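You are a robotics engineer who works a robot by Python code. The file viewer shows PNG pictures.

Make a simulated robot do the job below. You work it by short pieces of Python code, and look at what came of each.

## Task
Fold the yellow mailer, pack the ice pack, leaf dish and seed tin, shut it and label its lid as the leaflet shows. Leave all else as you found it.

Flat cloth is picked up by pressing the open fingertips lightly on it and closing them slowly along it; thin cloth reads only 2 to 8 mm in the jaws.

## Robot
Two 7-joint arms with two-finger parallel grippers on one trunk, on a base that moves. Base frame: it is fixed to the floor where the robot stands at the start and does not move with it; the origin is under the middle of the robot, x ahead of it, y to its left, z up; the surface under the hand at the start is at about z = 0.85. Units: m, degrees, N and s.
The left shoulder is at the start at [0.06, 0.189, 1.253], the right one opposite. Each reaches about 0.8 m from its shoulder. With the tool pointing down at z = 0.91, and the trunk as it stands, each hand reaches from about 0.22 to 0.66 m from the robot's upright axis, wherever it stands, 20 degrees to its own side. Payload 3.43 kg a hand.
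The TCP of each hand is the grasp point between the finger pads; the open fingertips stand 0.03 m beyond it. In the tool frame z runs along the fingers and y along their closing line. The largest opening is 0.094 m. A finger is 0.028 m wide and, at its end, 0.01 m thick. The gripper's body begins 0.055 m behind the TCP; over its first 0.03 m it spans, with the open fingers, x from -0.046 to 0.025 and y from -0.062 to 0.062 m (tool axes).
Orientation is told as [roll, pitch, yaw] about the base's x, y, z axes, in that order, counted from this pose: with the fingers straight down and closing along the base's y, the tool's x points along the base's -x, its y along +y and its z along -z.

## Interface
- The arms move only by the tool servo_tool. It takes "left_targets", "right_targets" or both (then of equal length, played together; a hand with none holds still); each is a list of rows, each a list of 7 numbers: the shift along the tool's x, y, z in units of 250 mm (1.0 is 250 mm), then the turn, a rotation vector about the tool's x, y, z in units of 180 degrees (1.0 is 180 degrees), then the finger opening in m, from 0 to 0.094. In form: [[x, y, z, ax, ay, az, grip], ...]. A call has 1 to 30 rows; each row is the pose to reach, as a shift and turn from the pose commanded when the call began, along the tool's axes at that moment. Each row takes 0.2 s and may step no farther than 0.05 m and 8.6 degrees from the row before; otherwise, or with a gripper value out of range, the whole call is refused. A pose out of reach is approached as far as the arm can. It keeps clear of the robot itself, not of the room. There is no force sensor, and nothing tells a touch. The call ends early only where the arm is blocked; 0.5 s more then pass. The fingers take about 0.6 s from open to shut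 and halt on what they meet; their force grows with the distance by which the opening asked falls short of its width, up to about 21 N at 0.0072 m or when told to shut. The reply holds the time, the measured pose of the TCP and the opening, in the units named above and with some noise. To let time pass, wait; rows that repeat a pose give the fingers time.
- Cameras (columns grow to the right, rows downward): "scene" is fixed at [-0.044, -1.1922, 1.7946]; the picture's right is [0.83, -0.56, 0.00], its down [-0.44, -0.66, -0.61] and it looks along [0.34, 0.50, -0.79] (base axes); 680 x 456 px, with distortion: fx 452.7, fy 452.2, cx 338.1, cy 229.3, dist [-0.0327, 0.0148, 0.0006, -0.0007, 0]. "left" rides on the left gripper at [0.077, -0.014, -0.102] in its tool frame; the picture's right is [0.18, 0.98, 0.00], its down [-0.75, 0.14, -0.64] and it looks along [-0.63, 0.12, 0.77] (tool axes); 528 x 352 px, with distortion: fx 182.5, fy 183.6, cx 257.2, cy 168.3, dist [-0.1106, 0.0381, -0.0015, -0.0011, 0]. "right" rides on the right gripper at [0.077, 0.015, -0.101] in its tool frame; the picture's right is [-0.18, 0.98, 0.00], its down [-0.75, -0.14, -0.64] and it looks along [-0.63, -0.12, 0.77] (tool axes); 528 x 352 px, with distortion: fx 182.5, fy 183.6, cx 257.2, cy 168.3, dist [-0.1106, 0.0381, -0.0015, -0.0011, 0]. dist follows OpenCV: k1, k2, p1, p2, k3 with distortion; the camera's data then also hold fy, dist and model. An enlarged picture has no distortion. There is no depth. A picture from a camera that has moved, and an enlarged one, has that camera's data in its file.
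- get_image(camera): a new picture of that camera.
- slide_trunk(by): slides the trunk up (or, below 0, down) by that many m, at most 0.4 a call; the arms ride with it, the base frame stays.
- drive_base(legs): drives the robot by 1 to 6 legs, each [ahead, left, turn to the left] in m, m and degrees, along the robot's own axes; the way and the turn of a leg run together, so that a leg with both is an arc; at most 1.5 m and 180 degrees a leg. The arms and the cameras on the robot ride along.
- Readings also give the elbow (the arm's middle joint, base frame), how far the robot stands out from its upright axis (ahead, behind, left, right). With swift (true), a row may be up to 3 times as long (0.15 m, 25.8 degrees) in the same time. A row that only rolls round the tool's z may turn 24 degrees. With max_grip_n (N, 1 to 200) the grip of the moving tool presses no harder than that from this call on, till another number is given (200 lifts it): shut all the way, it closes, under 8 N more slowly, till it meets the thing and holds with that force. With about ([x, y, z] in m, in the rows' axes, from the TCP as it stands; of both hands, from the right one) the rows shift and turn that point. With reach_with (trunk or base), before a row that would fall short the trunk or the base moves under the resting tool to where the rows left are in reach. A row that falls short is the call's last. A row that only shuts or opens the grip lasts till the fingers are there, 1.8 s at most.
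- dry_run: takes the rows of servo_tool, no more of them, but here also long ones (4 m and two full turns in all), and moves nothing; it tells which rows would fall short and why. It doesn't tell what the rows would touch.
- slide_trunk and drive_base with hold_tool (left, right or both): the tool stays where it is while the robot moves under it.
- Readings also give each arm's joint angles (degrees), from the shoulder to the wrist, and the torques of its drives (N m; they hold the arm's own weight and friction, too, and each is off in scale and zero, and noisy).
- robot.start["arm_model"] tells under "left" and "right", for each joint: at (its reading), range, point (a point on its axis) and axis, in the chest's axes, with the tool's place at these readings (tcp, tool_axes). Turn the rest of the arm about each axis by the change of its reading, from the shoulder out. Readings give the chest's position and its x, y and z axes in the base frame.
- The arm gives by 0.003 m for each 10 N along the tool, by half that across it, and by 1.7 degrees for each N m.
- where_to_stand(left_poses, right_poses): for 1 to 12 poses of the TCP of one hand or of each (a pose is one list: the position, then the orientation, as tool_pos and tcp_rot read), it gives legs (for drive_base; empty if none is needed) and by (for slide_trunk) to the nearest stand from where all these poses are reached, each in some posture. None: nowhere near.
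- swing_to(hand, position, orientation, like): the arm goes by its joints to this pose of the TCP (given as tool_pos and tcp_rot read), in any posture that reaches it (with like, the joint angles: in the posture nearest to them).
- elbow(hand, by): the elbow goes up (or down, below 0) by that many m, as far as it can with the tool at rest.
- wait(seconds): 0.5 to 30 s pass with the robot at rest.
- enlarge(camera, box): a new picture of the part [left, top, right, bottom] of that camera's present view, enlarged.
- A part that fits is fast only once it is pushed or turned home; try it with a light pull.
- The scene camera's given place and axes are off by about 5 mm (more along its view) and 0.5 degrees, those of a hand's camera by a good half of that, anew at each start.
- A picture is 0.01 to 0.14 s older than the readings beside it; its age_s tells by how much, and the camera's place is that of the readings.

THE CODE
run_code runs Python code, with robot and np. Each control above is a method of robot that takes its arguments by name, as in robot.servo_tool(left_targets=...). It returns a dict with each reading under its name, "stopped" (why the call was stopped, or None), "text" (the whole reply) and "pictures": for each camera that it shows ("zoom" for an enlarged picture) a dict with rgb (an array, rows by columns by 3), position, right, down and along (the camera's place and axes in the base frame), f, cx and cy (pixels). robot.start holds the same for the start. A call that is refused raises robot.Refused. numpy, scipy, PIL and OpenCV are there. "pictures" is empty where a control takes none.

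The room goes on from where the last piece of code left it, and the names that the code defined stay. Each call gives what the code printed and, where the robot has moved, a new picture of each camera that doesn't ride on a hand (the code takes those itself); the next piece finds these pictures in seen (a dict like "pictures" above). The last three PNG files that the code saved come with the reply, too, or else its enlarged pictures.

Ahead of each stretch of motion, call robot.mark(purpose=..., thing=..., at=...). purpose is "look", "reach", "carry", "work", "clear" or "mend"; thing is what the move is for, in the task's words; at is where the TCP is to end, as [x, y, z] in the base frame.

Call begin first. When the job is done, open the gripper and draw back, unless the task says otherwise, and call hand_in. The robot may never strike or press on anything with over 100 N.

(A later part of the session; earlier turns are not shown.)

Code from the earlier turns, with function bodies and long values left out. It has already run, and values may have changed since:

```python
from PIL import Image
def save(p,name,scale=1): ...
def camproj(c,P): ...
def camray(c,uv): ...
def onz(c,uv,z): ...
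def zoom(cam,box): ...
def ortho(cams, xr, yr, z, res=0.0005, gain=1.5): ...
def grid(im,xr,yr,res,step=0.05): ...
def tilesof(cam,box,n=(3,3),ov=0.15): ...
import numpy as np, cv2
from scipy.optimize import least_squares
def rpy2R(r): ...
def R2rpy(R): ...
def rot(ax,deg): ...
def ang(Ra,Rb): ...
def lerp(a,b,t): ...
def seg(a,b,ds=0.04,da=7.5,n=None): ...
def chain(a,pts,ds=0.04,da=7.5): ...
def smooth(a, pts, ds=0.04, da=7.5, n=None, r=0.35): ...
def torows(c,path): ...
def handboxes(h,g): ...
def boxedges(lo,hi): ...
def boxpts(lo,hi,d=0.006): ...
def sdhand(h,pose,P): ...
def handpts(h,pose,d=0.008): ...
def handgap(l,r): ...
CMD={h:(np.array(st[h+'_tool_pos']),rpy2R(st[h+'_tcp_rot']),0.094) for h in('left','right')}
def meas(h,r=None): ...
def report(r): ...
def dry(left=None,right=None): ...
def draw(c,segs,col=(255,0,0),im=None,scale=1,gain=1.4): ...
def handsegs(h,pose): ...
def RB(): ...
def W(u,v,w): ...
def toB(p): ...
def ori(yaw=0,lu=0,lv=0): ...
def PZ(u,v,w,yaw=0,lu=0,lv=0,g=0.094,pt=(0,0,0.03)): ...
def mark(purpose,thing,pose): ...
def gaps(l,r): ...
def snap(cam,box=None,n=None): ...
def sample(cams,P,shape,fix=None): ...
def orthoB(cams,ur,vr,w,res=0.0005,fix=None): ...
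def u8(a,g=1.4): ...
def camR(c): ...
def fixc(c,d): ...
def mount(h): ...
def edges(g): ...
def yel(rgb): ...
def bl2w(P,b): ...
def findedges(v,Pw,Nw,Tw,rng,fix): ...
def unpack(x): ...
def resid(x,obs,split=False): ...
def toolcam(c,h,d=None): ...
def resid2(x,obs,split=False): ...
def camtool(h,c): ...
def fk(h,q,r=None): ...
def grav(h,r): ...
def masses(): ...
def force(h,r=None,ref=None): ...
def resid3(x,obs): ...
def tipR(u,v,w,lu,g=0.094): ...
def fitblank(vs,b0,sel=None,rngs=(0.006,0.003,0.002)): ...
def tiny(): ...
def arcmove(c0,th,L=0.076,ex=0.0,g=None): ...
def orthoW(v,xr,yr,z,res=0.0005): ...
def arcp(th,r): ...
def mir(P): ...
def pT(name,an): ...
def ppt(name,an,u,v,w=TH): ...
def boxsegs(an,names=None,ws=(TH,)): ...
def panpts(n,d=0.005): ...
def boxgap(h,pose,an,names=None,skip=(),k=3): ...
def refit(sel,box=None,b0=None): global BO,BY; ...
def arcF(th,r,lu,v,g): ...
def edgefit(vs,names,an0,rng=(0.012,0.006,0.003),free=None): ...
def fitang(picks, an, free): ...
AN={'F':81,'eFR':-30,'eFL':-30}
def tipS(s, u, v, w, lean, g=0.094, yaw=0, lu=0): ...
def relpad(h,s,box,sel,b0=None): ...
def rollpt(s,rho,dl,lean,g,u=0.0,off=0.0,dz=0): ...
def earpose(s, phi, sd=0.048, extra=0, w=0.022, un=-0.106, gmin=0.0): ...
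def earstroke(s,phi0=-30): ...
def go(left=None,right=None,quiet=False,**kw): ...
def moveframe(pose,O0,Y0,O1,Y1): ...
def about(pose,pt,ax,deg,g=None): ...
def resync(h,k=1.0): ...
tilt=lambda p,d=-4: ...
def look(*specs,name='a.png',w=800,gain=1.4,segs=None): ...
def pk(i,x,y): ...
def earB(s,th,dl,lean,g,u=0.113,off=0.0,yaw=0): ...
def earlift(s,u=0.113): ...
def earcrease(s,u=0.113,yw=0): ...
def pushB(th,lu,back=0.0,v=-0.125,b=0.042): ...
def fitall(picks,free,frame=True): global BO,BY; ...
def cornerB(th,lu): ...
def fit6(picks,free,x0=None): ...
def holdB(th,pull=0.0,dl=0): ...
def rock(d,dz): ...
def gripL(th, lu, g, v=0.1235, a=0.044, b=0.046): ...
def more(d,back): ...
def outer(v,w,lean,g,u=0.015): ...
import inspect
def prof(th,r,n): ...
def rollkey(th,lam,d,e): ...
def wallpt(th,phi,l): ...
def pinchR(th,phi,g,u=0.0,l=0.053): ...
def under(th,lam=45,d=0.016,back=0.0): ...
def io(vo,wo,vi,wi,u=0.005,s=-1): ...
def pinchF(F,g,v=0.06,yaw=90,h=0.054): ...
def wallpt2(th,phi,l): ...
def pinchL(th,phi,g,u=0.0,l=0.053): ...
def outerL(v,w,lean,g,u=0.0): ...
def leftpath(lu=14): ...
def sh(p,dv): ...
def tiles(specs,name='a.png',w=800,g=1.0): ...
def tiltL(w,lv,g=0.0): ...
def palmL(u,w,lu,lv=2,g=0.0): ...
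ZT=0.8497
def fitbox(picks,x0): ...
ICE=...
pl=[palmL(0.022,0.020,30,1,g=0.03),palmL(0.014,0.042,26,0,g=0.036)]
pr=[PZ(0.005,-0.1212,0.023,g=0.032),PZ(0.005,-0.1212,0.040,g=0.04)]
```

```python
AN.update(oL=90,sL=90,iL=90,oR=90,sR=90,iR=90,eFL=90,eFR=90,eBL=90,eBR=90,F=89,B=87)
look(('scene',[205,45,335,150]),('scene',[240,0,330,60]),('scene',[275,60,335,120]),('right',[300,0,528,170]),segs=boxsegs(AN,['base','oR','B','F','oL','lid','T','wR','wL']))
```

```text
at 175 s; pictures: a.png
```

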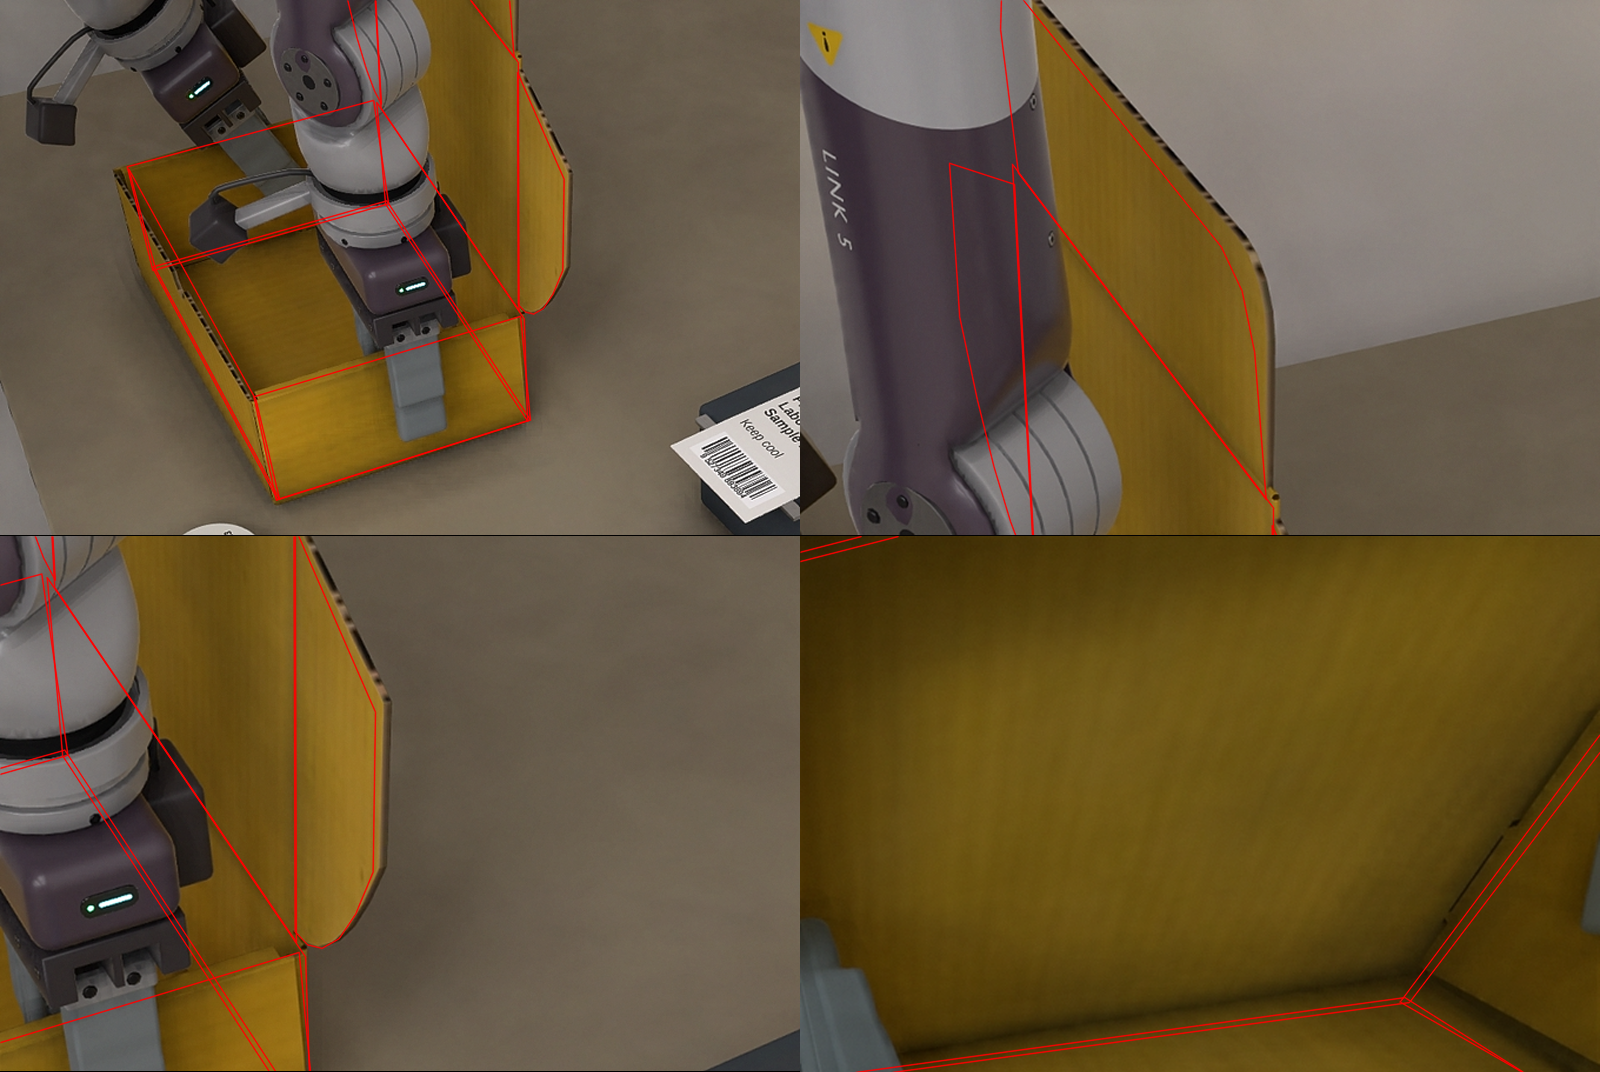

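```python
P=[pk(0,274,503)+('base',(-0.0828,-0.1256,0.001)),pk(0,526,421)+('base',(0.0828,-0.1256,0.001)),pk(0,253,402)+('oR',(-0.0825,-0.2028,0.0015)),pk(0,114,171)+('oL',(-0.0825,0.2028,0.0015)),
   pk(3,1420,976)+('base',(0.0805,0.1195,0.003)),pk(2,303,947)+('B',(0.158,-0.1235,0.0015)),pk(1,1273,490)+('lid',(0.3175,-0.1155,0.0015)),pk(2,384,700)+('wR',(0.287,-0.182,0.003))]
AN.update(T=0,wR=0,wL=0)
fitall(P,['B','lid'])
def lidframe(al):
    # hinge point and axes of the lid at elevation al (deg above the closed position): s along the lid, n toward the inside
    H=ppt('B',AN,0.1585,0,0.0015); a=np.radians(al); return H,np.array([-np.cos(a),0,np.sin(a)]),np.array([-np.sin(a),0,-np.cos(a)])
AL0=180-AN['B']-AN['lid']; print('lid elevation',AL0,lidframe(AL0))
def wingpose(sg,al,beta,g,s=0.110,d=0.047,tilt=8):
    H,es,en=lidframe(al); ev=np.array([0,sg,0.]); b=np.radians(beta); ed=ev*np.cos(b)+en*np.sin(b)
    t=np.radians(tilt); z=-es*np.cos(t)-ed*np.sin(t); x=ed*np.cos(t)-es*np.sin(t); R=RB()@np.c_[x,np.cross(z,x),z]
    tip=H+ev*0.1145+es*s+ed*d; return (W(*tip)-R[:,2]*0.03,R,g)
for sg,h in ((1,'left'),(-1,'right')):
    ps=[wingpose(sg,AL0,0,0.04,s=0.16),wingpose(sg,AL0,0,0.04),wingpose(sg,AL0,45,0),wingpose(sg,AL0-3,92,0),wingpose(sg,70,92,0),wingpose(sg,55,92,0),wingpose(sg,48,92,0),wingpose(sg,40,92,0)]
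    for p,(al,be) in zip(ps,[(AL0,0),(AL0,0),(AL0,45),(AL0-3,92),(70,92),(55,92),(48,92),(40,92)]):
        A=dict(AN); A['lid']=180-AN['B']-al; A['wL']=A['wR']=be
        print(h,round(al),be,p[0].round(3),R2rpy(p[1]).round(),boxgap(h,p,A,['T','lid','F','sL','sR'],k=2))
    print(dry(**{h:[PZ(0,sg*0.125,0.12,g=0.04,lu=10*(sg>0))]+ps}))
```

```text
frame [ 0.3915 -0.0639  0.8503] -5.95 {'B': 85.8, 'lid': -1.1} res mm [ 0.6  1.5  0.6 -0.9 -0.5 -1.2 -1.2 -0.6  1.3  0.7  0.3  0.9  0.9  3.6
 -0.6  0.6]
lid elevation 95.3 (array([0.08760272, 0.        , 0.07779456]), array([0.09237059, 0.        , 0.9957247 ]), array([-0.9957247 ,  0.        ,  0.09237059]))
left 95 0 [0.513 0.09  1.117] [ -5.  -8. -95.] [(37.2, 'lid', 'f-t'), (40.4, 'T', 'motor')]
left 95 0 [0.509 0.09  1.067] [ -5.  -8. -95.] [(17.8, 'T', 'motor'), (37.1, 'lid', 'f+t')]
left 95 45 [0.471 0.079 1.071] [ -4.  -4. -51.] [(15.3, 'T', 'motor'), (31.4, 'lid', 'f-t')]
left 92 92 [0.445 0.044 1.07 ] [ 0. -6. -4.] [(10.8, 'T', 'motor'), (31.3, 'lid', 'f-t')]
left 70 92 [0.395 0.049 1.042] [ -1. -28.  -4.] [(10.8, 'T', 'motor'), (31.3, 'lid', 'f-t')]
left 55 92 [0.369 0.052 1.013] [ -2. -43.  -3.] [(10.8, 'T', 'motor'), (31.3, 'lid', 'f-t')]
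left 48 92 [0.36  0.053 0.998] [ -2. -50.  -3.] [(10.8, 'T', 'motor'), (31.3, 'lid', 'f-t')]
left 40 92 [0.351 0.054 0.979] [ -3. -58.  -2.] [(10.8, 'T', 'motor'), (19.3, 'sL', 'f+t')]
left hand would fall short: row 2, 8, 9 (row 2: joint 6 at its end (1 is at the shoulder); short by 0.004 m and 2.0 degrees; the last pose is in reach with the trunk moved by -0.1 m; with reach_with the robot looks for a place from which the rows are in reach)
right 95 0 [ 0.479 -0.24   1.117] [ 5. -8. 83.] [(37.2, 'lid', 'f-t'), (40.4, 'T', 'motor')]
right 95 0 [ 0.474 -0.239  1.067] [ 5. -8. 83.] [(17.8, 'T', 'motor'), (37.1, 'lid', 'f-t')]
right 95 45 [ 0.44  -0.22   1.071] [ 4. -4. 39.] [(15.3, 'T', 'motor'), (31.4, 'lid', 'f+t')]
right 92 92 [ 0.422 -0.18   1.07 ] [-0. -6. -8.] [(10.8, 'T', 'motor'), (31.4, 'lid', 'f+t')]
right 70 92 [ 0.372 -0.175  1.042] [  1. -28.  -8.] [(10.8, 'T', 'motor'), (31.4, 'lid', 'f+t')]
right 55 92 [ 0.346 -0.172  1.013] [  2. -43.  -9.] [(10.8, 'T', 'motor'), (31.4, 'lid', 'f+t')]
right 48 92 [ 0.336 -0.172  0.998] [  2. -50.  -9.] [(10.8, 'T', 'motor'), (31.4, 'lid', 'f+t')]
right 40 92 [ 0.328 -0.171  0.979] [  3. -58. -10.] [(10.8, 'T', 'motor'), (19.2, 'sR', 'f-t')]
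right hand would fall short: row 6, 7, 8, 9 (row 6: joint 2 at its end (1 is at the shoulder); short by 0.013 m and 5.0 degrees; the last pose is in reach with the trunk moved by 0.1 m; with reach_with the robot looks for a place from which the rows are in reach)
at 175 s; pictures: scene
```

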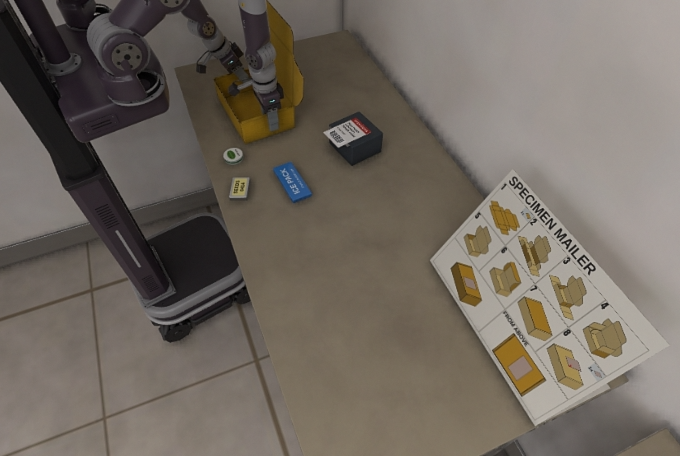

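```python
def off(ps,dz,dx=0): return [(p[0]+np.array([dx,0,-dz]),p[1],p[2]) for p in ps]
def WP(x,y,z,yaw,g): return (np.array([x,y,z]),rpy2R([0,0,yaw]),g)
def short(t): return 'ok' if t.startswith('every') else t[:170]
for dz in (0.06,0.10,0.14):
  for dx in (0,0.06):
    for sg,h in ((1,'left'),(-1,'right')):
        ps=[wingpose(sg,AL0,0,0.04,s=0.16),wingpose(sg,AL0,0,0.04),wingpose(sg,AL0,45,0),wingpose(sg,AL0-3,92,0),wingpose(sg,70,92,0,tilt=3),wingpose(sg,55,92,0,tilt=0),wingpose(sg,48,92,0,tilt=0),wingpose(sg,42,92,0,tilt=0)]
        print(dz,dx,h,short(dry(**{h:off([PZ(0,sg*0.125,0.14,g=0.04,lu=10*(sg>0))]+ps,dz,dx)})))
  for yaw in (90,-90):
    ps=[WP(0.334,-0.398,0.98,-6+yaw,.08),WP(0.334,-0.398,0.882,-6+yaw,.08),WP(0.334,-0.398,0.98,-6+yaw,.08),PZ(0.026,0,0.1,yaw=yaw),PZ(0.026,0,0.005,yaw=yaw),PZ(0.02,0,0.1,yaw=yaw),WP(0.242,-0.214,0.97,0,.08),WP(0.242,-0.214,0.882,0,.08),WP(0.242,-0.214,0.97,0,.08),PZ(-0.034,0.045,0.1),PZ(-0.034,0.045,0.005),PZ(-0.034,0.045,0.1),WP(0.201,-0.341,0.96,-34,.08),WP(0.201,-0.341,0.882,-34,.08),WP(0.22,-0.3,0.97,-24,.08),PZ(-0.034,-0.045,0.1),PZ(-0.034,-0.045,0.005)]
    print(dz,'pack',yaw,short(dry(None,off(ps,dz))))
```

```text
0.06 0 left left hand would fall short: row 2, 3, 4, 5, 6, 8, 9 (row 2: joint 3, 5 at its end (1 is at the shoulder); short by 0.02 m and 11.0 degrees; another posture of the arm rea
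0.06 0 right right hand would fall short: row 6, 7, 8, 9 (row 6: joint 2 at its end (1 is at the shoulder); short by 0.007 m and 2.0 degrees; the last pose is in reach with the trunk 
0.06 0.06 left left hand would fall short: row 1, 2, 7, 9 (row 1: the arm can't take that pose from this posture; short by 0.015 m and 4.0 degrees; another posture of the arm reaches th
0.06 0.06 right right hand would fall short: row 7, 8, 9 (row 7: joint 3 at its end (1 is at the shoulder); short by 0.031 m and 10.0 degrees; another posture of the arm reaches the last
0.06 pack 90 right hand would fall short: row 11, 12 (row 11: the arm would meet the other arm; short by 0.059 m and 0.0 degrees; another posture of the arm reaches the last pose; wit
0.06 pack -90 right hand would fall short: row 11, 12 (row 11: the arm would meet the other arm; short by 0.059 m and 0.0 degrees; another posture of the arm reaches the last pose; wit
0.1 0 left left hand would fall short: row 2, 4, 5, 6, 7, 8, 9 (row 2: joint 3, 5 at its end (1 is at the shoulder); short by 0.011 m and 6.0 degrees; another posture of the arm rea
0.1 0 right right hand would fall short: row 6, 7, 8, 9 (row 6: joint 3 at its end (1 is at the shoulder); short by 0.015 m and 5.0 degrees; another posture of the arm reaches the la
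0.1 0.06 left left hand would fall short: row 1, 2, 8, 9 (row 1: the arm can't take that pose from this posture; short by 0.005 m and 2.0 degrees; another posture of the arm reaches th
0.1 0.06 right right hand would fall short: row 7, 8, 9 (row 7: joint 3 at its end (1 is at the shoulder); short by 0.036 m and 12.0 degrees; another posture of the arm reaches the last
0.1 pack 90 right hand would fall short: row 10, 11, 12 (row 10: the arm would meet the other arm; short by 0.004 m and 0.0 degrees; another posture of the arm reaches the last pose;
0.1 pack -90 right hand would fall short: row 4, 5, 6, 7, 10, 11, 12 (row 4: joint 5 at its end (1 is at the shoulder); short by 0.05 m and 0.0 degrees; another posture of the arm rea
0.14 0 left left hand would fall short: row 2, 5, 6, 7, 8, 9 (row 2: joint 3, 5 at its end (1 is at the shoulder); short by 0.007 m and 3.0 degrees; another posture of the arm reache
0.14 0 right ok
0.14 0.06 left left hand would fall short: row 2, 7, 8, 9 (row 2: the arm can't take that pose from this posture; short by 0.142 m and 84.0 degrees; another posture of the arm reaches t
0.14 0.06 right right hand would fall short: row 6, 7, 8, 9 (row 6: joint 3 at its end (1 is at the shoulder); short by 0.007 m and 2.0 degrees; another posture of the arm reaches the la
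0.14 pack 90 right hand would fall short: row 10, 11, 12 (row 10: the arm would meet the other arm; short by 0.01 m and 0.0 degrees; another posture of the arm reaches the last pose; 
0.14 pack -90 right hand would fall short: row 4, 5, 6, 7, 10, 11, 12 (row 4: the arm can't take that pose from this posture; short by 0.038 m and 0.0 degrees; another posture of the a
at 175 s; pictures: scene
```

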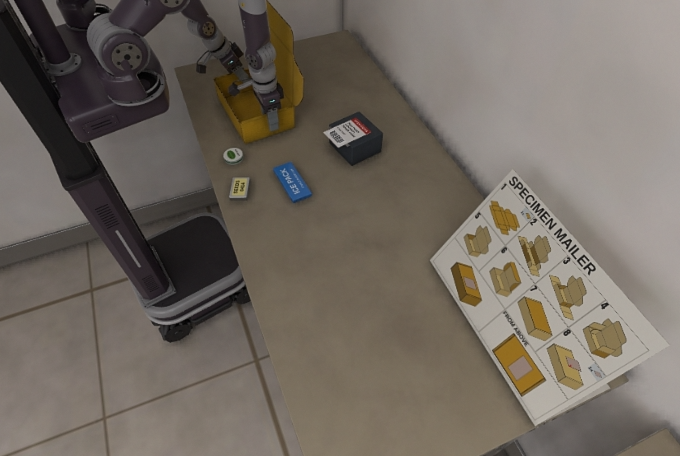

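```python
ZG=ZT+0.002+0.03
gi=WP(ICE[0],ICE[1],ZG,ICE[2]+90,0.080)
def upz(p,dz,g=None): return (p[0]+np.array([0,0,dz]),p[1],p[2] if g is None else g)
pr=smooth(CMD['right'],[PZ(0.003,-0.127,0.108,yaw=6,g=0.048),PZ(-0.012,-0.24,0.112,yaw=48,g=0.07),upz(gi,0.055),gi],da=8.2)
pl=smooth(CMD['left'],[PZ(0.0,0.128,0.108,lu=16,yaw=-5,g=0.038),PZ(0.008,0.175,0.12,lu=5,lv=-4,yaw=-45,g=0.04),PZ(0.012,0.20,0.12,lv=-8,yaw=-88,g=0.04)],da=8.2)
print(len(pl),len(pr),dry(pl,pr))
NM=['F','B','lid','T','wL','wR','sL','sR','oL','oR','iL','iR']
print(min(boxgap('left',p,AN,NM,k=1)[0] for p in pl),min(boxgap('right',p,AN,NM,k=1)[0] for p in pr))
for p in pr: print(toB(p[0]+p[1][:,2]*0.03).round(3),R2rpy(p[1]).round())
```

```text
13 14 every row is in reach
(10.1, 'iL', 'f-b') (13.3, 'iR', 'f+t')
[ 0.006 -0.124  0.059] [ 0.  0. -5.]
[ 0.003 -0.13   0.096] [ 0.  0. -0.]
[ 0.    -0.149  0.107] [0. 0. 8.]
[-0.003 -0.17   0.11 ] [ 0.  0. 16.]
[-0.006 -0.191  0.11 ] [ 0.  0. 24.]
[-0.008 -0.213  0.111] [ 0.  0. 32.]
[-0.011 -0.234  0.108] [ 0.  0. 40.]
[-0.013 -0.254  0.102] [ 0.  0. 48.]
[-0.016 -0.273  0.093] [ 0.  0. 56.]
[-0.018 -0.292  0.083] [ 0.  0. 64.]
[-0.02  -0.311  0.072] [ 0.  0. 72.]
[-0.022 -0.33   0.056] [ 0.  0. 80.]
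[-0.023 -0.339  0.021] [ 0.  0. 84.]
[-0.023 -0.339  0.001] [ 0.  0. 84.]
at 175 s; pictures: scene
```

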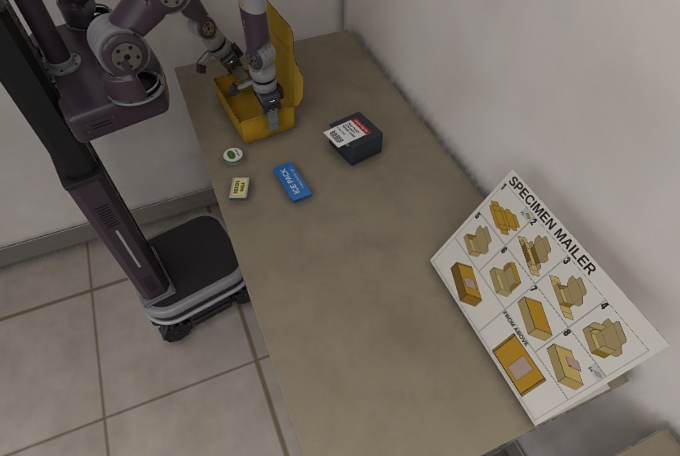

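```python
pr2=pr[:-1]+[upz(gi,0.006),gi]
mark('reach','ice pack',gi)
r=go(pl,pr2)
look(('right',None),('scene',[255,125,335,205]),segs=[])
```

```text
t 180.1 stopped None
  left [0.4246 0.1367 1.    ] [-0.5, -7.9, -93.7] gap 0.0391 | meas-cmd mm [ 0.  -1.2 -0. ] deg 0.3 
     q [-3.6, 35.4, 20.7, 104.3, -158.0, -21.5, 69.1] tau [0.73, -11.52, -9.03, -2.01, 0.1, -0.07, 0.09]
  right [ 0.3329 -0.398   0.8807] [-0.1, 0.0, 83.7] gap 0.0797 | meas-cmd mm [-0.7  0.5 -1. ] deg 0.1 
     q [37.5, 67.3, -3.4, 115.5, 7.0, 0.4, -128.1] tau [-0.02, -13.8, -6.98, -1.15, -0.02, -0.21, 0.06]
at 180 s; pictures: scene, a.png
```

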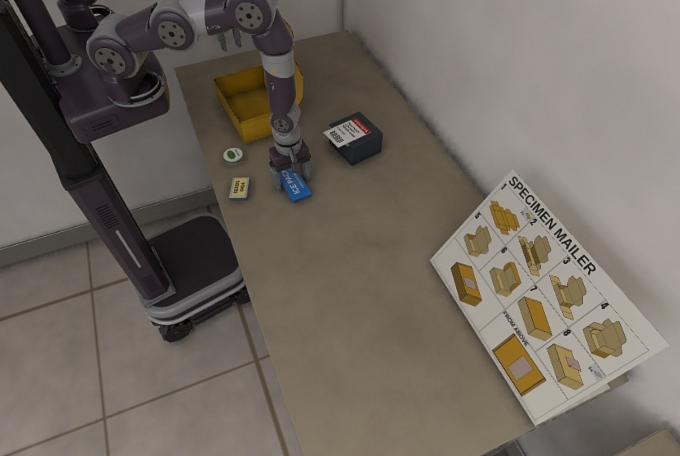

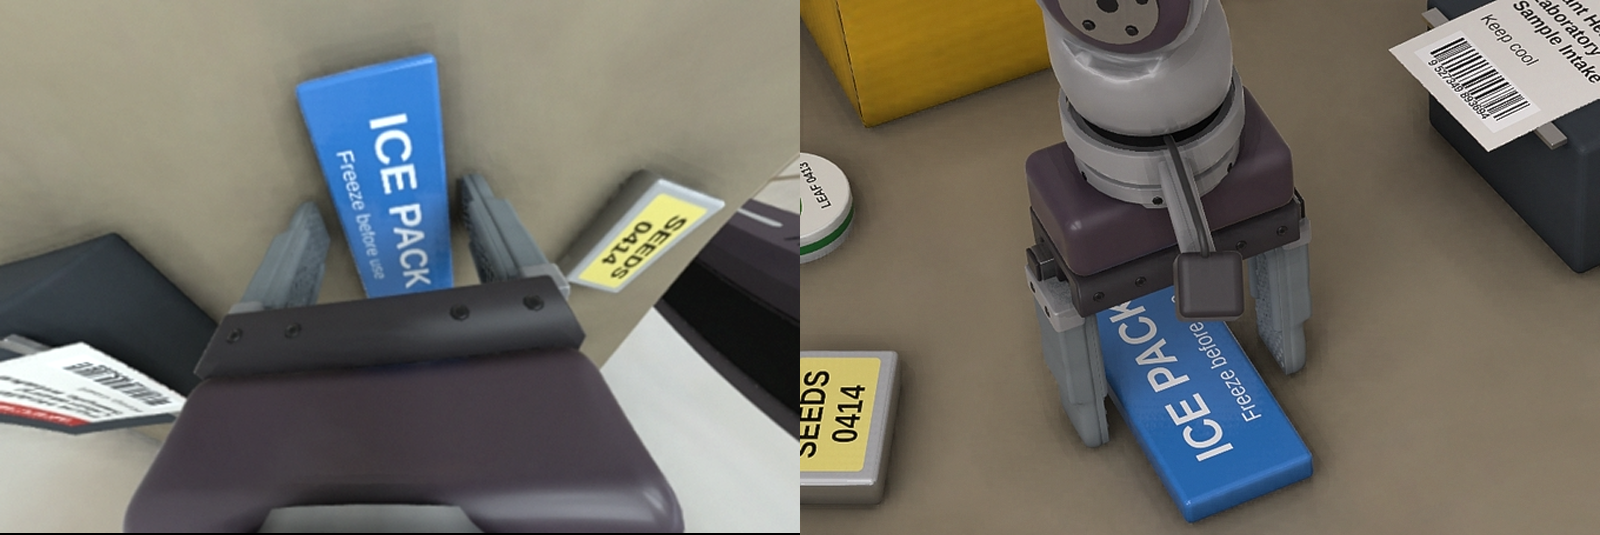

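```python
look(('scene',[205,55,310,145]),('left',None),segs=boxsegs(AN,['base','oR','B','F','oL','lid','T','wR','wL','sL','sR']))
```

```text
at 180 s; pictures: a.png
```

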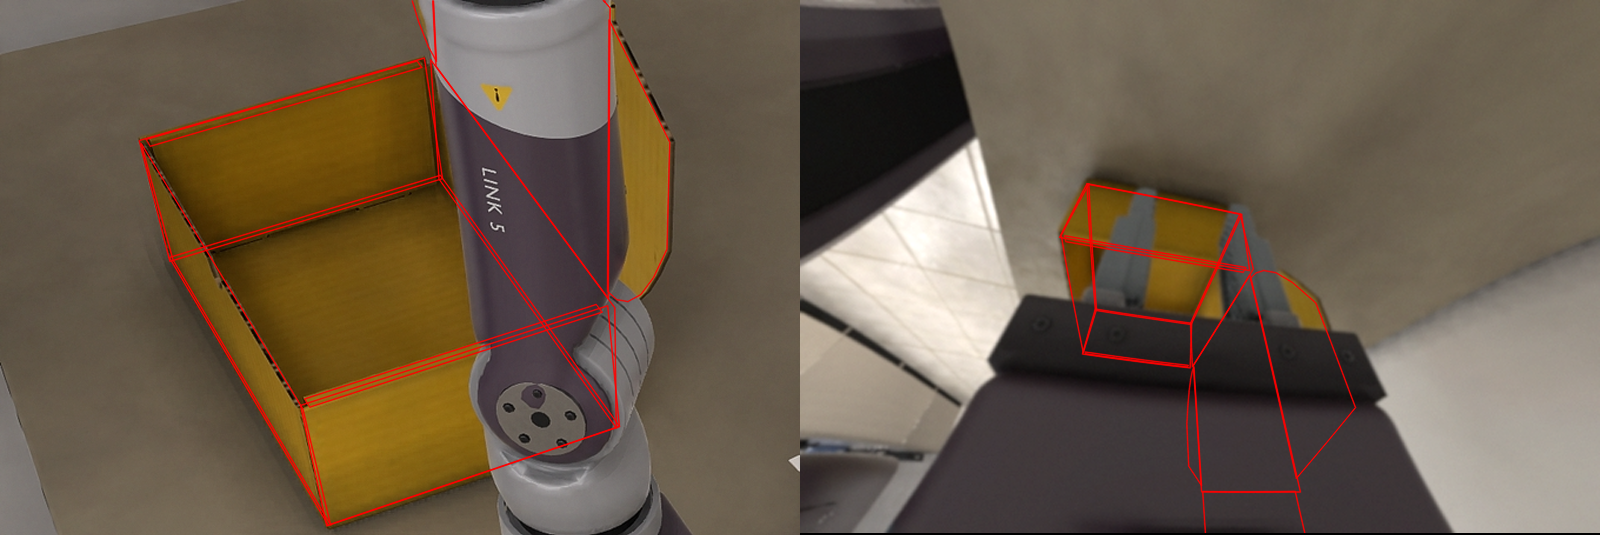

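```python
G=0.051
g0=upz(gi,0,G)
plc=PZ(0.026,0.001,0.0048,yaw=90,g=G)
path=smooth(g0,[upz(PZ(-0.021,-0.33,0.06,yaw=90,g=G),0),PZ(-0.005,-0.235,0.115,yaw=90,g=G),PZ(0.02,-0.05,0.115,yaw=90,g=G),PZ(0.026,0.001,0.085,yaw=90,g=G),upz(plc,0.012)],ds=0.04)+[upz(plc,0.003),plc]
for p in path: print(toB(p[0]+p[1][:,2]*0.03).round(3),boxgap('right',p,AN,NM,k=1))
print(dry(None,[g0]+path),gaps([CMD['left']],path))
```

```text
[-0.022 -0.336  0.021] [(136.9, 'wR', 'j6')]
[-0.02  -0.324  0.058] [(129.4, 'wR', 'motor')]
[-0.015 -0.293  0.081] [(102.9, 'wR', 'body2')]
[-0.009 -0.259  0.1  ] [(74.9, 'wR', 'body2')]
[-0.003 -0.222  0.111] [(52.4, 'wR', 'body')]
[ 0.002 -0.183  0.115] [(45.2, 'wR', 'body')]
[ 0.007 -0.144  0.115] [(34.2, 'sR', 'f+t')]
[ 0.013 -0.105  0.115] [(33.7, 'sR', 'f+t')]
[ 0.018 -0.066  0.113] [(29.4, 'lid', 'body')]
[ 0.023 -0.028  0.102] [(23.7, 'lid', 'body')]
[ 0.026 -0.001  0.076] [(18.0, 'lid', 'body')]
[0.026 0.001 0.037] [(14.3, 'lid', 'body')]
[0.026 0.001 0.017] [(12.4, 'lid', 'body')]
[0.026 0.001 0.008] [(11.5, 'lid', 'body')]
[0.026 0.001 0.005] [(11.2, 'lid', 'body')]
every row is in reach (np.float64(0.1197), 'motor', 10)
at 180 s; pictures: scene
```

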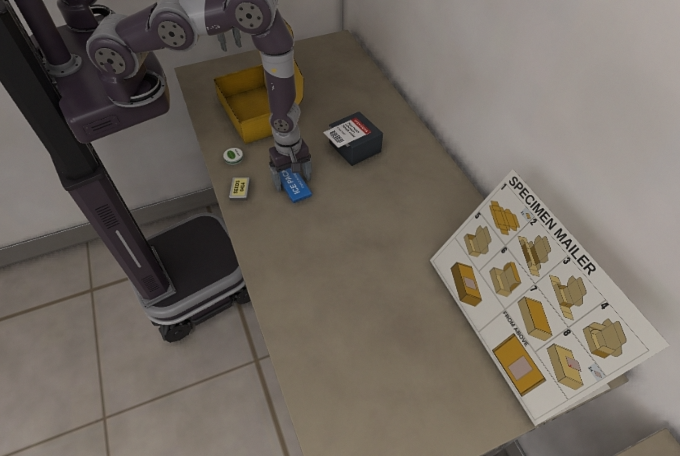

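```python
r=go(right=[g0])
assert 0.052<meas('right')[2]<0.06, 'no grip'
mark('carry','ice pack',plc)
r=go(right=path)
look(('right',None),('scene',[205,55,310,145]),segs=[])
```

```text
t 180.7 stopped None
  left [0.4246 0.1368 1.    ] [-0.5, -7.9, -93.7] gap 0.0391 | meas-cmd mm [ 0.  -1.1 -0. ] deg 0.3 
     q [-3.6, 35.4, 20.7, 104.3, -157.9, -21.5, 69.1] tau [0.74, -11.79, -9.26, -1.9, 0.12, -0.05, 0.09]
  right [ 0.3334 -0.3984  0.8807] [0.0, -0.1, 83.7] gap 0.0578 | meas-cmd mm [-0.2  0.1 -1. ] deg 0.1 
     q [37.5, 67.4, -3.5, 115.3, 7.0, 0.8, -128.2] tau [0.05, -14.42, -6.91, -1.57, 0.01, -0.22, 0.05]
t 184.6 stopped None
  left [0.4252 0.1383 0.9987] [-0.5, -7.9, -93.7] gap 0.0391 | meas-cmd mm [ 0.6  0.4 -1.3] deg 0.3 
     q [-3.6, 35.3, 20.7, 104.4, -157.9, -21.4, 69.1] tau [0.54, -11.68, -9.21, -1.99, 0.11, -0.07, 0.08]
  right [ 0.4158 -0.0656  0.885 ] [-0.2, 0.0, 84.1] gap 0.0574 | meas-cmd mm [-1.7  0.  -0.1] deg 0.2 
     q [-19.3, 66.4, -0.7, 106.7, -1.3, 7.4, -63.6] tau [0.16, -15.04, -8.08, -1.61, -0.13, -0.18, 0.1]
at 185 s; pictures: scene, a.png
```

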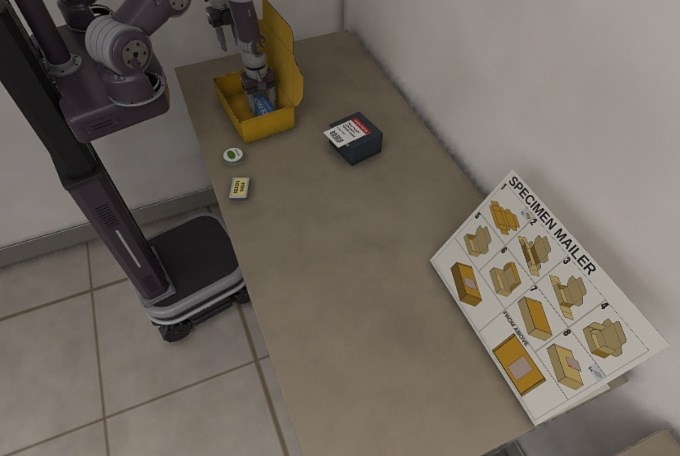

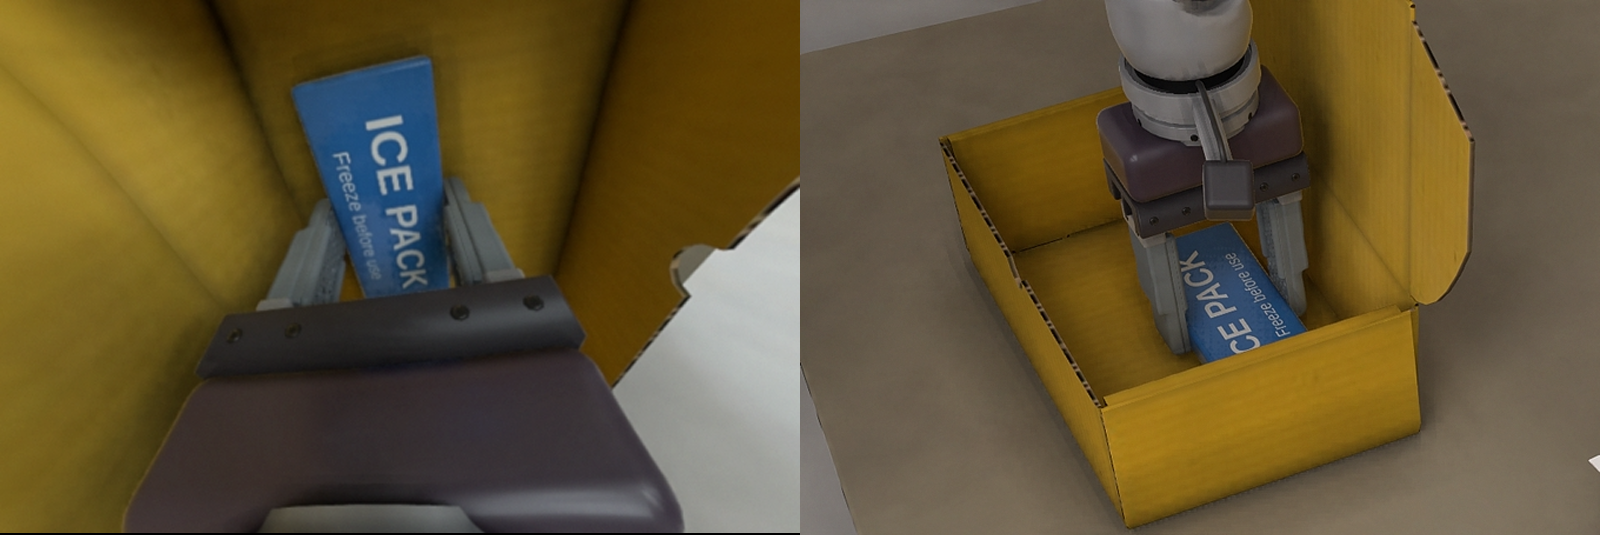

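```python
DISH=np.array([0.2422,-0.2137])
gd=WP(DISH[0],DISH[1],ZG+0.0005,40,0.080)
o=upz(plc,0.0005,0.070)
path=[o]+smooth(o,[PZ(0.020,-0.002,0.06,yaw=88,g=0.071),PZ(-0.005,-0.03,0.112,yaw=76,g=0.074),PZ(-0.085,-0.125,0.116,yaw=56,g=0.08),upz(gd,0.085),upz(gd,0.02)],ds=0.04,da=8)+[upz(gd,0.005),gd]
for p in path: print(toB(p[0]+p[1][:,2]*0.03).round(3),boxgap('right',p,AN,NM,k=1))
print(dry(None,path))
```

```text
[0.026 0.001 0.005] [(6.7, 'B', 'f-b')]
[0.024 0.    0.023] [(9.7, 'B', 'f-b')]
[ 0.018 -0.004  0.059] [(17.1, 'lid', 'f-b')]
[ 0.005 -0.018  0.09 ] [(31.1, 'lid', 'f-b')]
[-0.014 -0.041  0.11 ] [(37.1, 'F', 'f+t')]
[-0.037 -0.069  0.114] [(36.1, 'F', 'f+t')]
[-0.061 -0.097  0.115] [(33.5, 'sR', 'f-t')]
[-0.086 -0.124  0.112] [(32.6, 'sR', 'f-t')]
[-0.111 -0.146  0.1  ] [(40.5, 'oR', 'f-t')]
[-0.131 -0.163  0.077] [(55.6, 'oR', 'f-t')]
[-0.133 -0.164  0.04 ] [(52.7, 'sR', 'motor')]
[-0.133 -0.164  0.022] [(35.8, 'oR', 'motor')]
[-0.133 -0.164  0.007] [(23.2, 'oR', 'motor')]
[-0.133 -0.164  0.002] [(19.8, 'oR', 'motor')]
every row is in reach
at 185 s; pictures: scene
```

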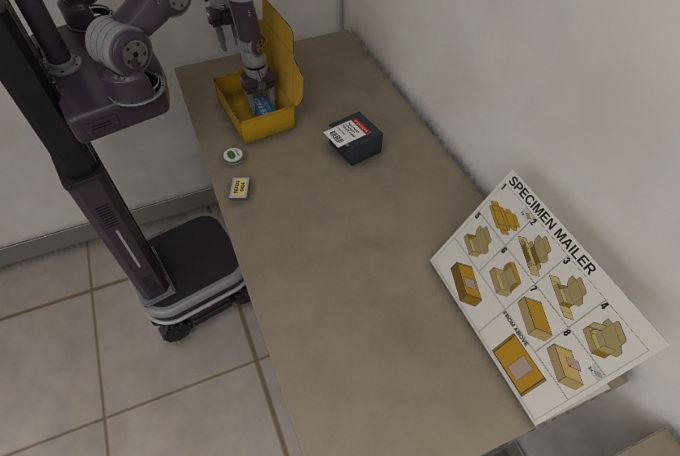

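```python
mark('clear','ice pack',path[2]); r=go(right=path[:1],quiet=True)
mark('reach','leaf dish',gd); r=go(right=path[1:])
look(('right',None),('scene',[195,70,310,175]),segs=[])
```

```text
t 188.2 stopped None
  left [0.425  0.1394 0.9999] [-0.5, -7.9, -93.7] gap 0.0391 | meas-cmd mm [ 0.4  1.5 -0.1] deg 0.3 
     q [-3.6, 35.4, 20.7, 104.3, -158.0, -21.5, 69.1] tau [0.56, -11.72, -8.98, -1.91, 0.09, -0.09, 0.08]
  right [ 0.2419 -0.2136  0.8801] [-0.3, 0.0, 40.1] gap 0.0796 | meas-cmd mm [-0.3  0.1 -2.1] deg 0.3 
     q [8.0, 57.0, 24.4, 131.0, 0.2, -32.8, -48.4] tau [-0.12, -10.55, -4.04, 1.93, -0.03, -0.26, 0.06]
at 188 s; pictures: scene, a.png
```

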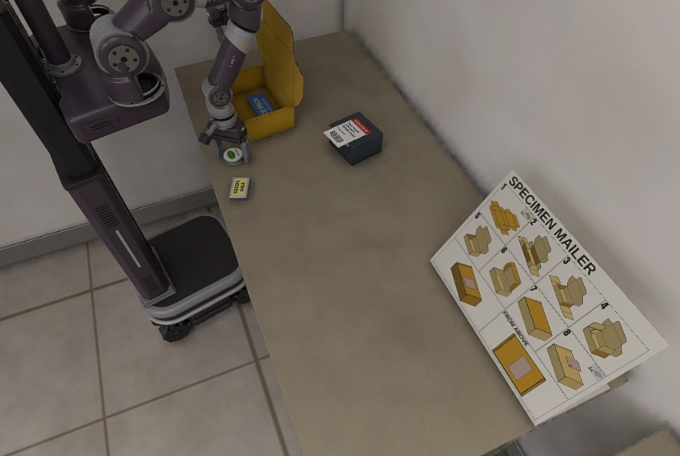

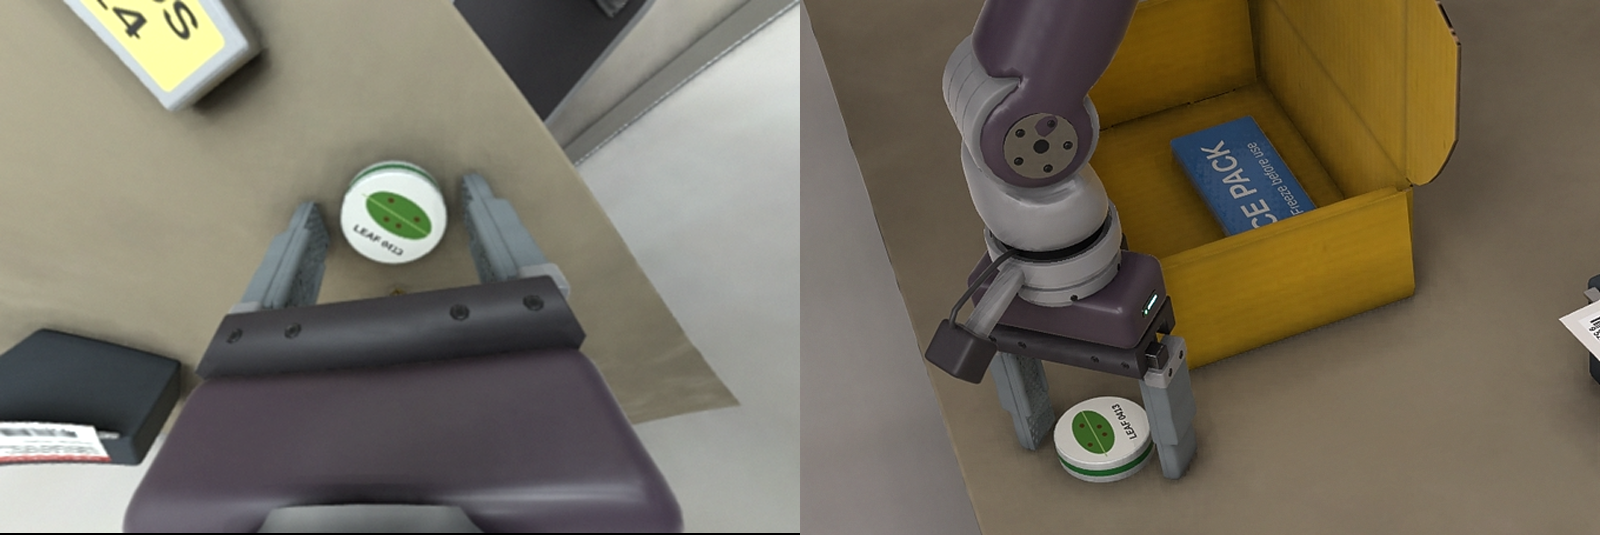

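```python
G=0.0515
g0=upz(gd,0.001,G)
pld=PZ(-0.036,0.046,0.0046,yaw=0,g=G)
path=smooth(g0,[upz(g0,0.08),PZ(-0.095,-0.11,0.118,yaw=28,g=G),PZ(-0.04,0.02,0.115,yaw=4,g=G),PZ(-0.036,0.046,0.08,g=G),upz(pld,0.014)],ds=0.04,da=8)+[upz(pld,0.003),pld]
for p in path: print(toB(p[0]+p[1][:,2]*0.03).round(3),boxgap('right',p,AN,NM,k=1))
t=dry(None,[g0]+path); print(t,gaps([CMD['left']],path))
if t.startswith('every'):
    r=go(right=[g0])
    assert 0.053<meas('right')[2]<0.059, 'no grip'
    mark('carry','leaf dish',pld)
    r=go(right=path)
look(('right',None),('scene',[205,55,310,145]),segs=[])
```

```text
[-0.133 -0.164  0.023] [(36.6, 'oR', 'motor')]
[-0.133 -0.164  0.063] [(50.8, 'oR', 'f-t')]
[-0.121 -0.147  0.094] [(36.4, 'oR', 'f-t')]
[-0.104 -0.122  0.109] [(30.5, 'sR', 'f-t')]
[-0.087 -0.089  0.116] [(35.2, 'sR', 'f-t')]
[-0.071 -0.053  0.117] [(39.2, 'F', 'f+t')]
[-0.055 -0.016  0.116] [(38.7, 'F', 'f+t')]
[-0.041  0.021  0.109] [(39.8, 'F', 'f+t')]
[-0.036  0.044  0.078] [(31.2, 'F', 'f+t')]
[-0.036  0.046  0.039] [(29.4, 'iL', 'f+b')]
[-0.036  0.046  0.019] [(29.4, 'iL', 'f+b')]
[-0.036  0.046  0.008] [(23.9, 'iL', 'body')]
[-0.036  0.046  0.005] [(22.4, 'iL', 'body')]
right hand would fall short: row 5 (row 5: the arm would meet the robot's body; short by 0.031 m and 8.0 degrees; another posture of the arm reaches the last pose; with reach_with the robot looks for a place from which the rows are in reach) (np.float64(0.0715), 'motor', 8)
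at 188 s; pictures: scene, a.png
```

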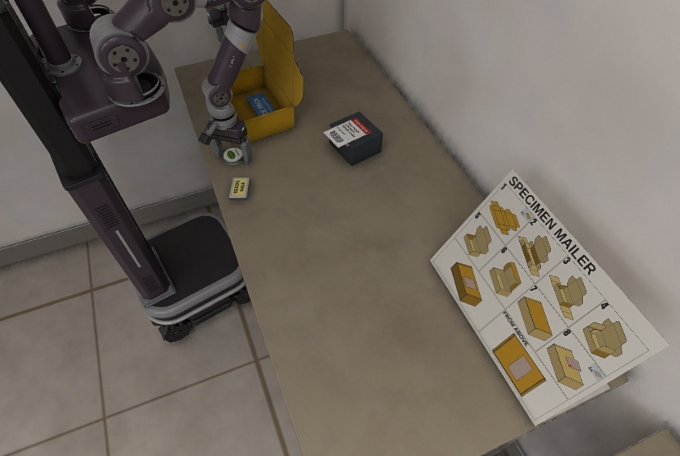

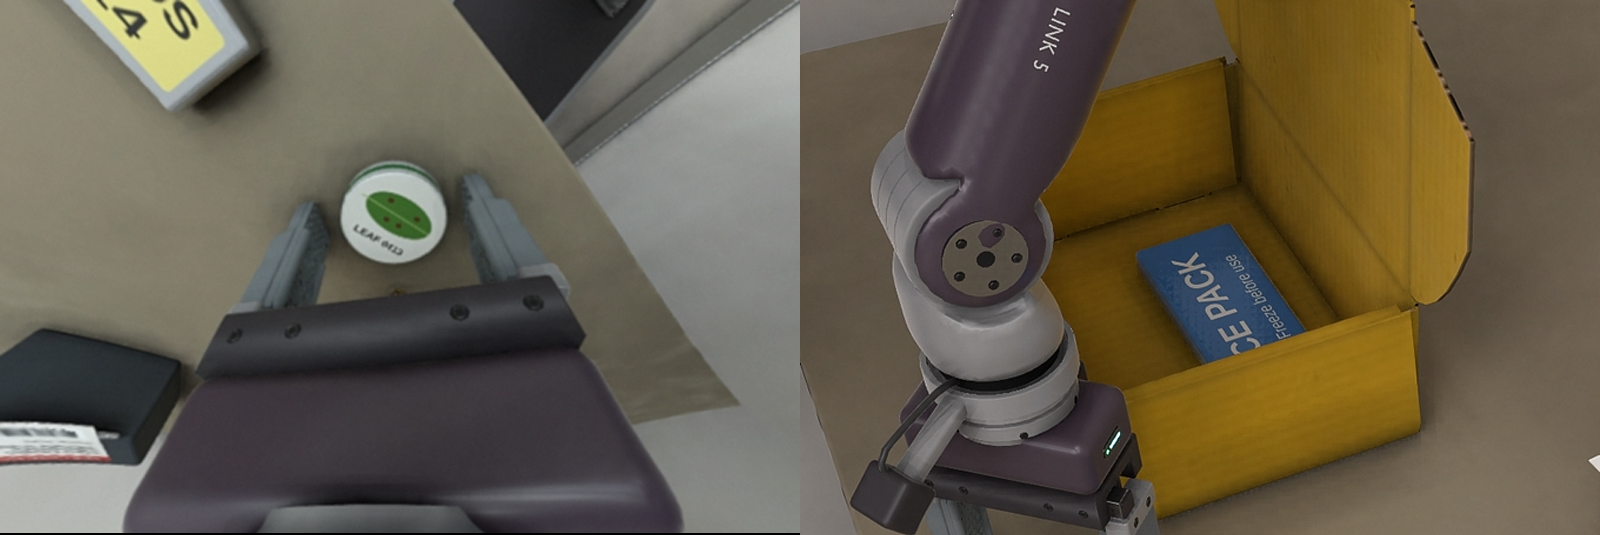

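```python
path=smooth(g0,[PZ(-0.127,-0.166,0.085,yaw=47,g=G),PZ(-0.07,-0.125,0.116,yaw=42,g=G),PZ(-0.036,0.0,0.115,yaw=8,g=G),PZ(-0.036,0.046,0.08,g=G),upz(pld,0.014)],ds=0.04,da=8)+[upz(pld,0.003),pld]
for p in path: print(toB(p[0]+p[1][:,2]*0.03).round(3),boxgap('right',p,AN,NM,k=1))
t=dry(None,[g0]+path); print(t,gaps([CMD['left']],path))
if t.startswith('every'):
    r=go(right=[g0])
    assert 0.053<meas('right')[2]<0.059, 'no grip'
    mark('carry','leaf dish',pld)
    r=go(right=path)
look(('right',None),('scene',[205,55,310,145]),segs=[])
```

```text
[-0.132 -0.165  0.022] [(35.7, 'oR', 'motor')]
[-0.129 -0.165  0.061] [(50.1, 'oR', 'f-t')]
[-0.112 -0.155  0.093] [(39.2, 'F', 'f+t')]
[-0.084 -0.134  0.108] [(31.4, 'F', 'f+t')]
[-0.065 -0.103  0.115] [(33.8, 'sR', 'f-t')]
[-0.056 -0.074  0.116] [(34.8, 'sR', 'f-t')]
[-0.048 -0.046  0.115] [(38.6, 'F', 'f+t')]
[-0.041 -0.017  0.114] [(41.0, 'F', 'f+t')]
[-0.036  0.016  0.103] [(38.3, 'F', 'f+t')]
[-0.036  0.043  0.076] [(31.5, 'F', 'f+t')]
[-0.036  0.046  0.038] [(29.4, 'iL', 'f+b')]
[-0.036  0.046  0.019] [(29.4, 'iL', 'f+b')]
[-0.036  0.046  0.008] [(23.9, 'iL', 'body')]
[-0.036  0.046  0.005] [(22.4, 'iL', 'body')]
every row is in reach (np.float64(0.0724), 'motor', 9)
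t 189.0 stopped None
  left [0.4249 0.1394 0.9999] [-0.5, -7.9, -93.7] gap 0.0391 | meas-cmd mm [ 0.3  1.5 -0.1] deg 0.3 
     q [-3.6, 35.4, 20.7, 104.3, -158.0, -21.5, 69.1] tau [0.68, -11.81, -9.25, -2.01, 0.11, -0.06, 0.06]
  right [ 0.2427 -0.2144  0.8806] [-0.3, -0.1, 40.2] gap 0.0545 | meas-cmd mm [ 0.5 -0.7 -2.6] deg 0.4 
     q [7.9, 56.8, 24.2, 131.0, 0.3, -32.4, -48.2] tau [-0.47, -10.96, -4.52, 1.56, -0.11, -0.1, 0.13]
t 192.1 stopped None
  left [0.4256 0.1378 0.9981] [-0.5, -7.9, -93.7] gap 0.0391 | meas-cmd mm [ 1.  -0.1 -1.9] deg 0.3 
     q [-3.6, 35.8, 18.9, 105.6, -158.1, -21.6, 69.2] tau [0.76, -11.73, -9.12, -2.16, 0.13, -0.12, 0.08]
  right [ 0.3599 -0.0153  0.8846] [0.2, -0.2, -5.7] gap 0.0545 | meas-cmd mm [-0.6 -0.8 -0.3] deg 0.4 
     q [-30.3, 58.5, 11.4, 107.5, -1.0, 2.2, 37.1] tau [-0.04, -13.9, -7.05, -1.12, -0.17, -0.23, 0.12]
at 192 s; pictures: scene, a.png
```

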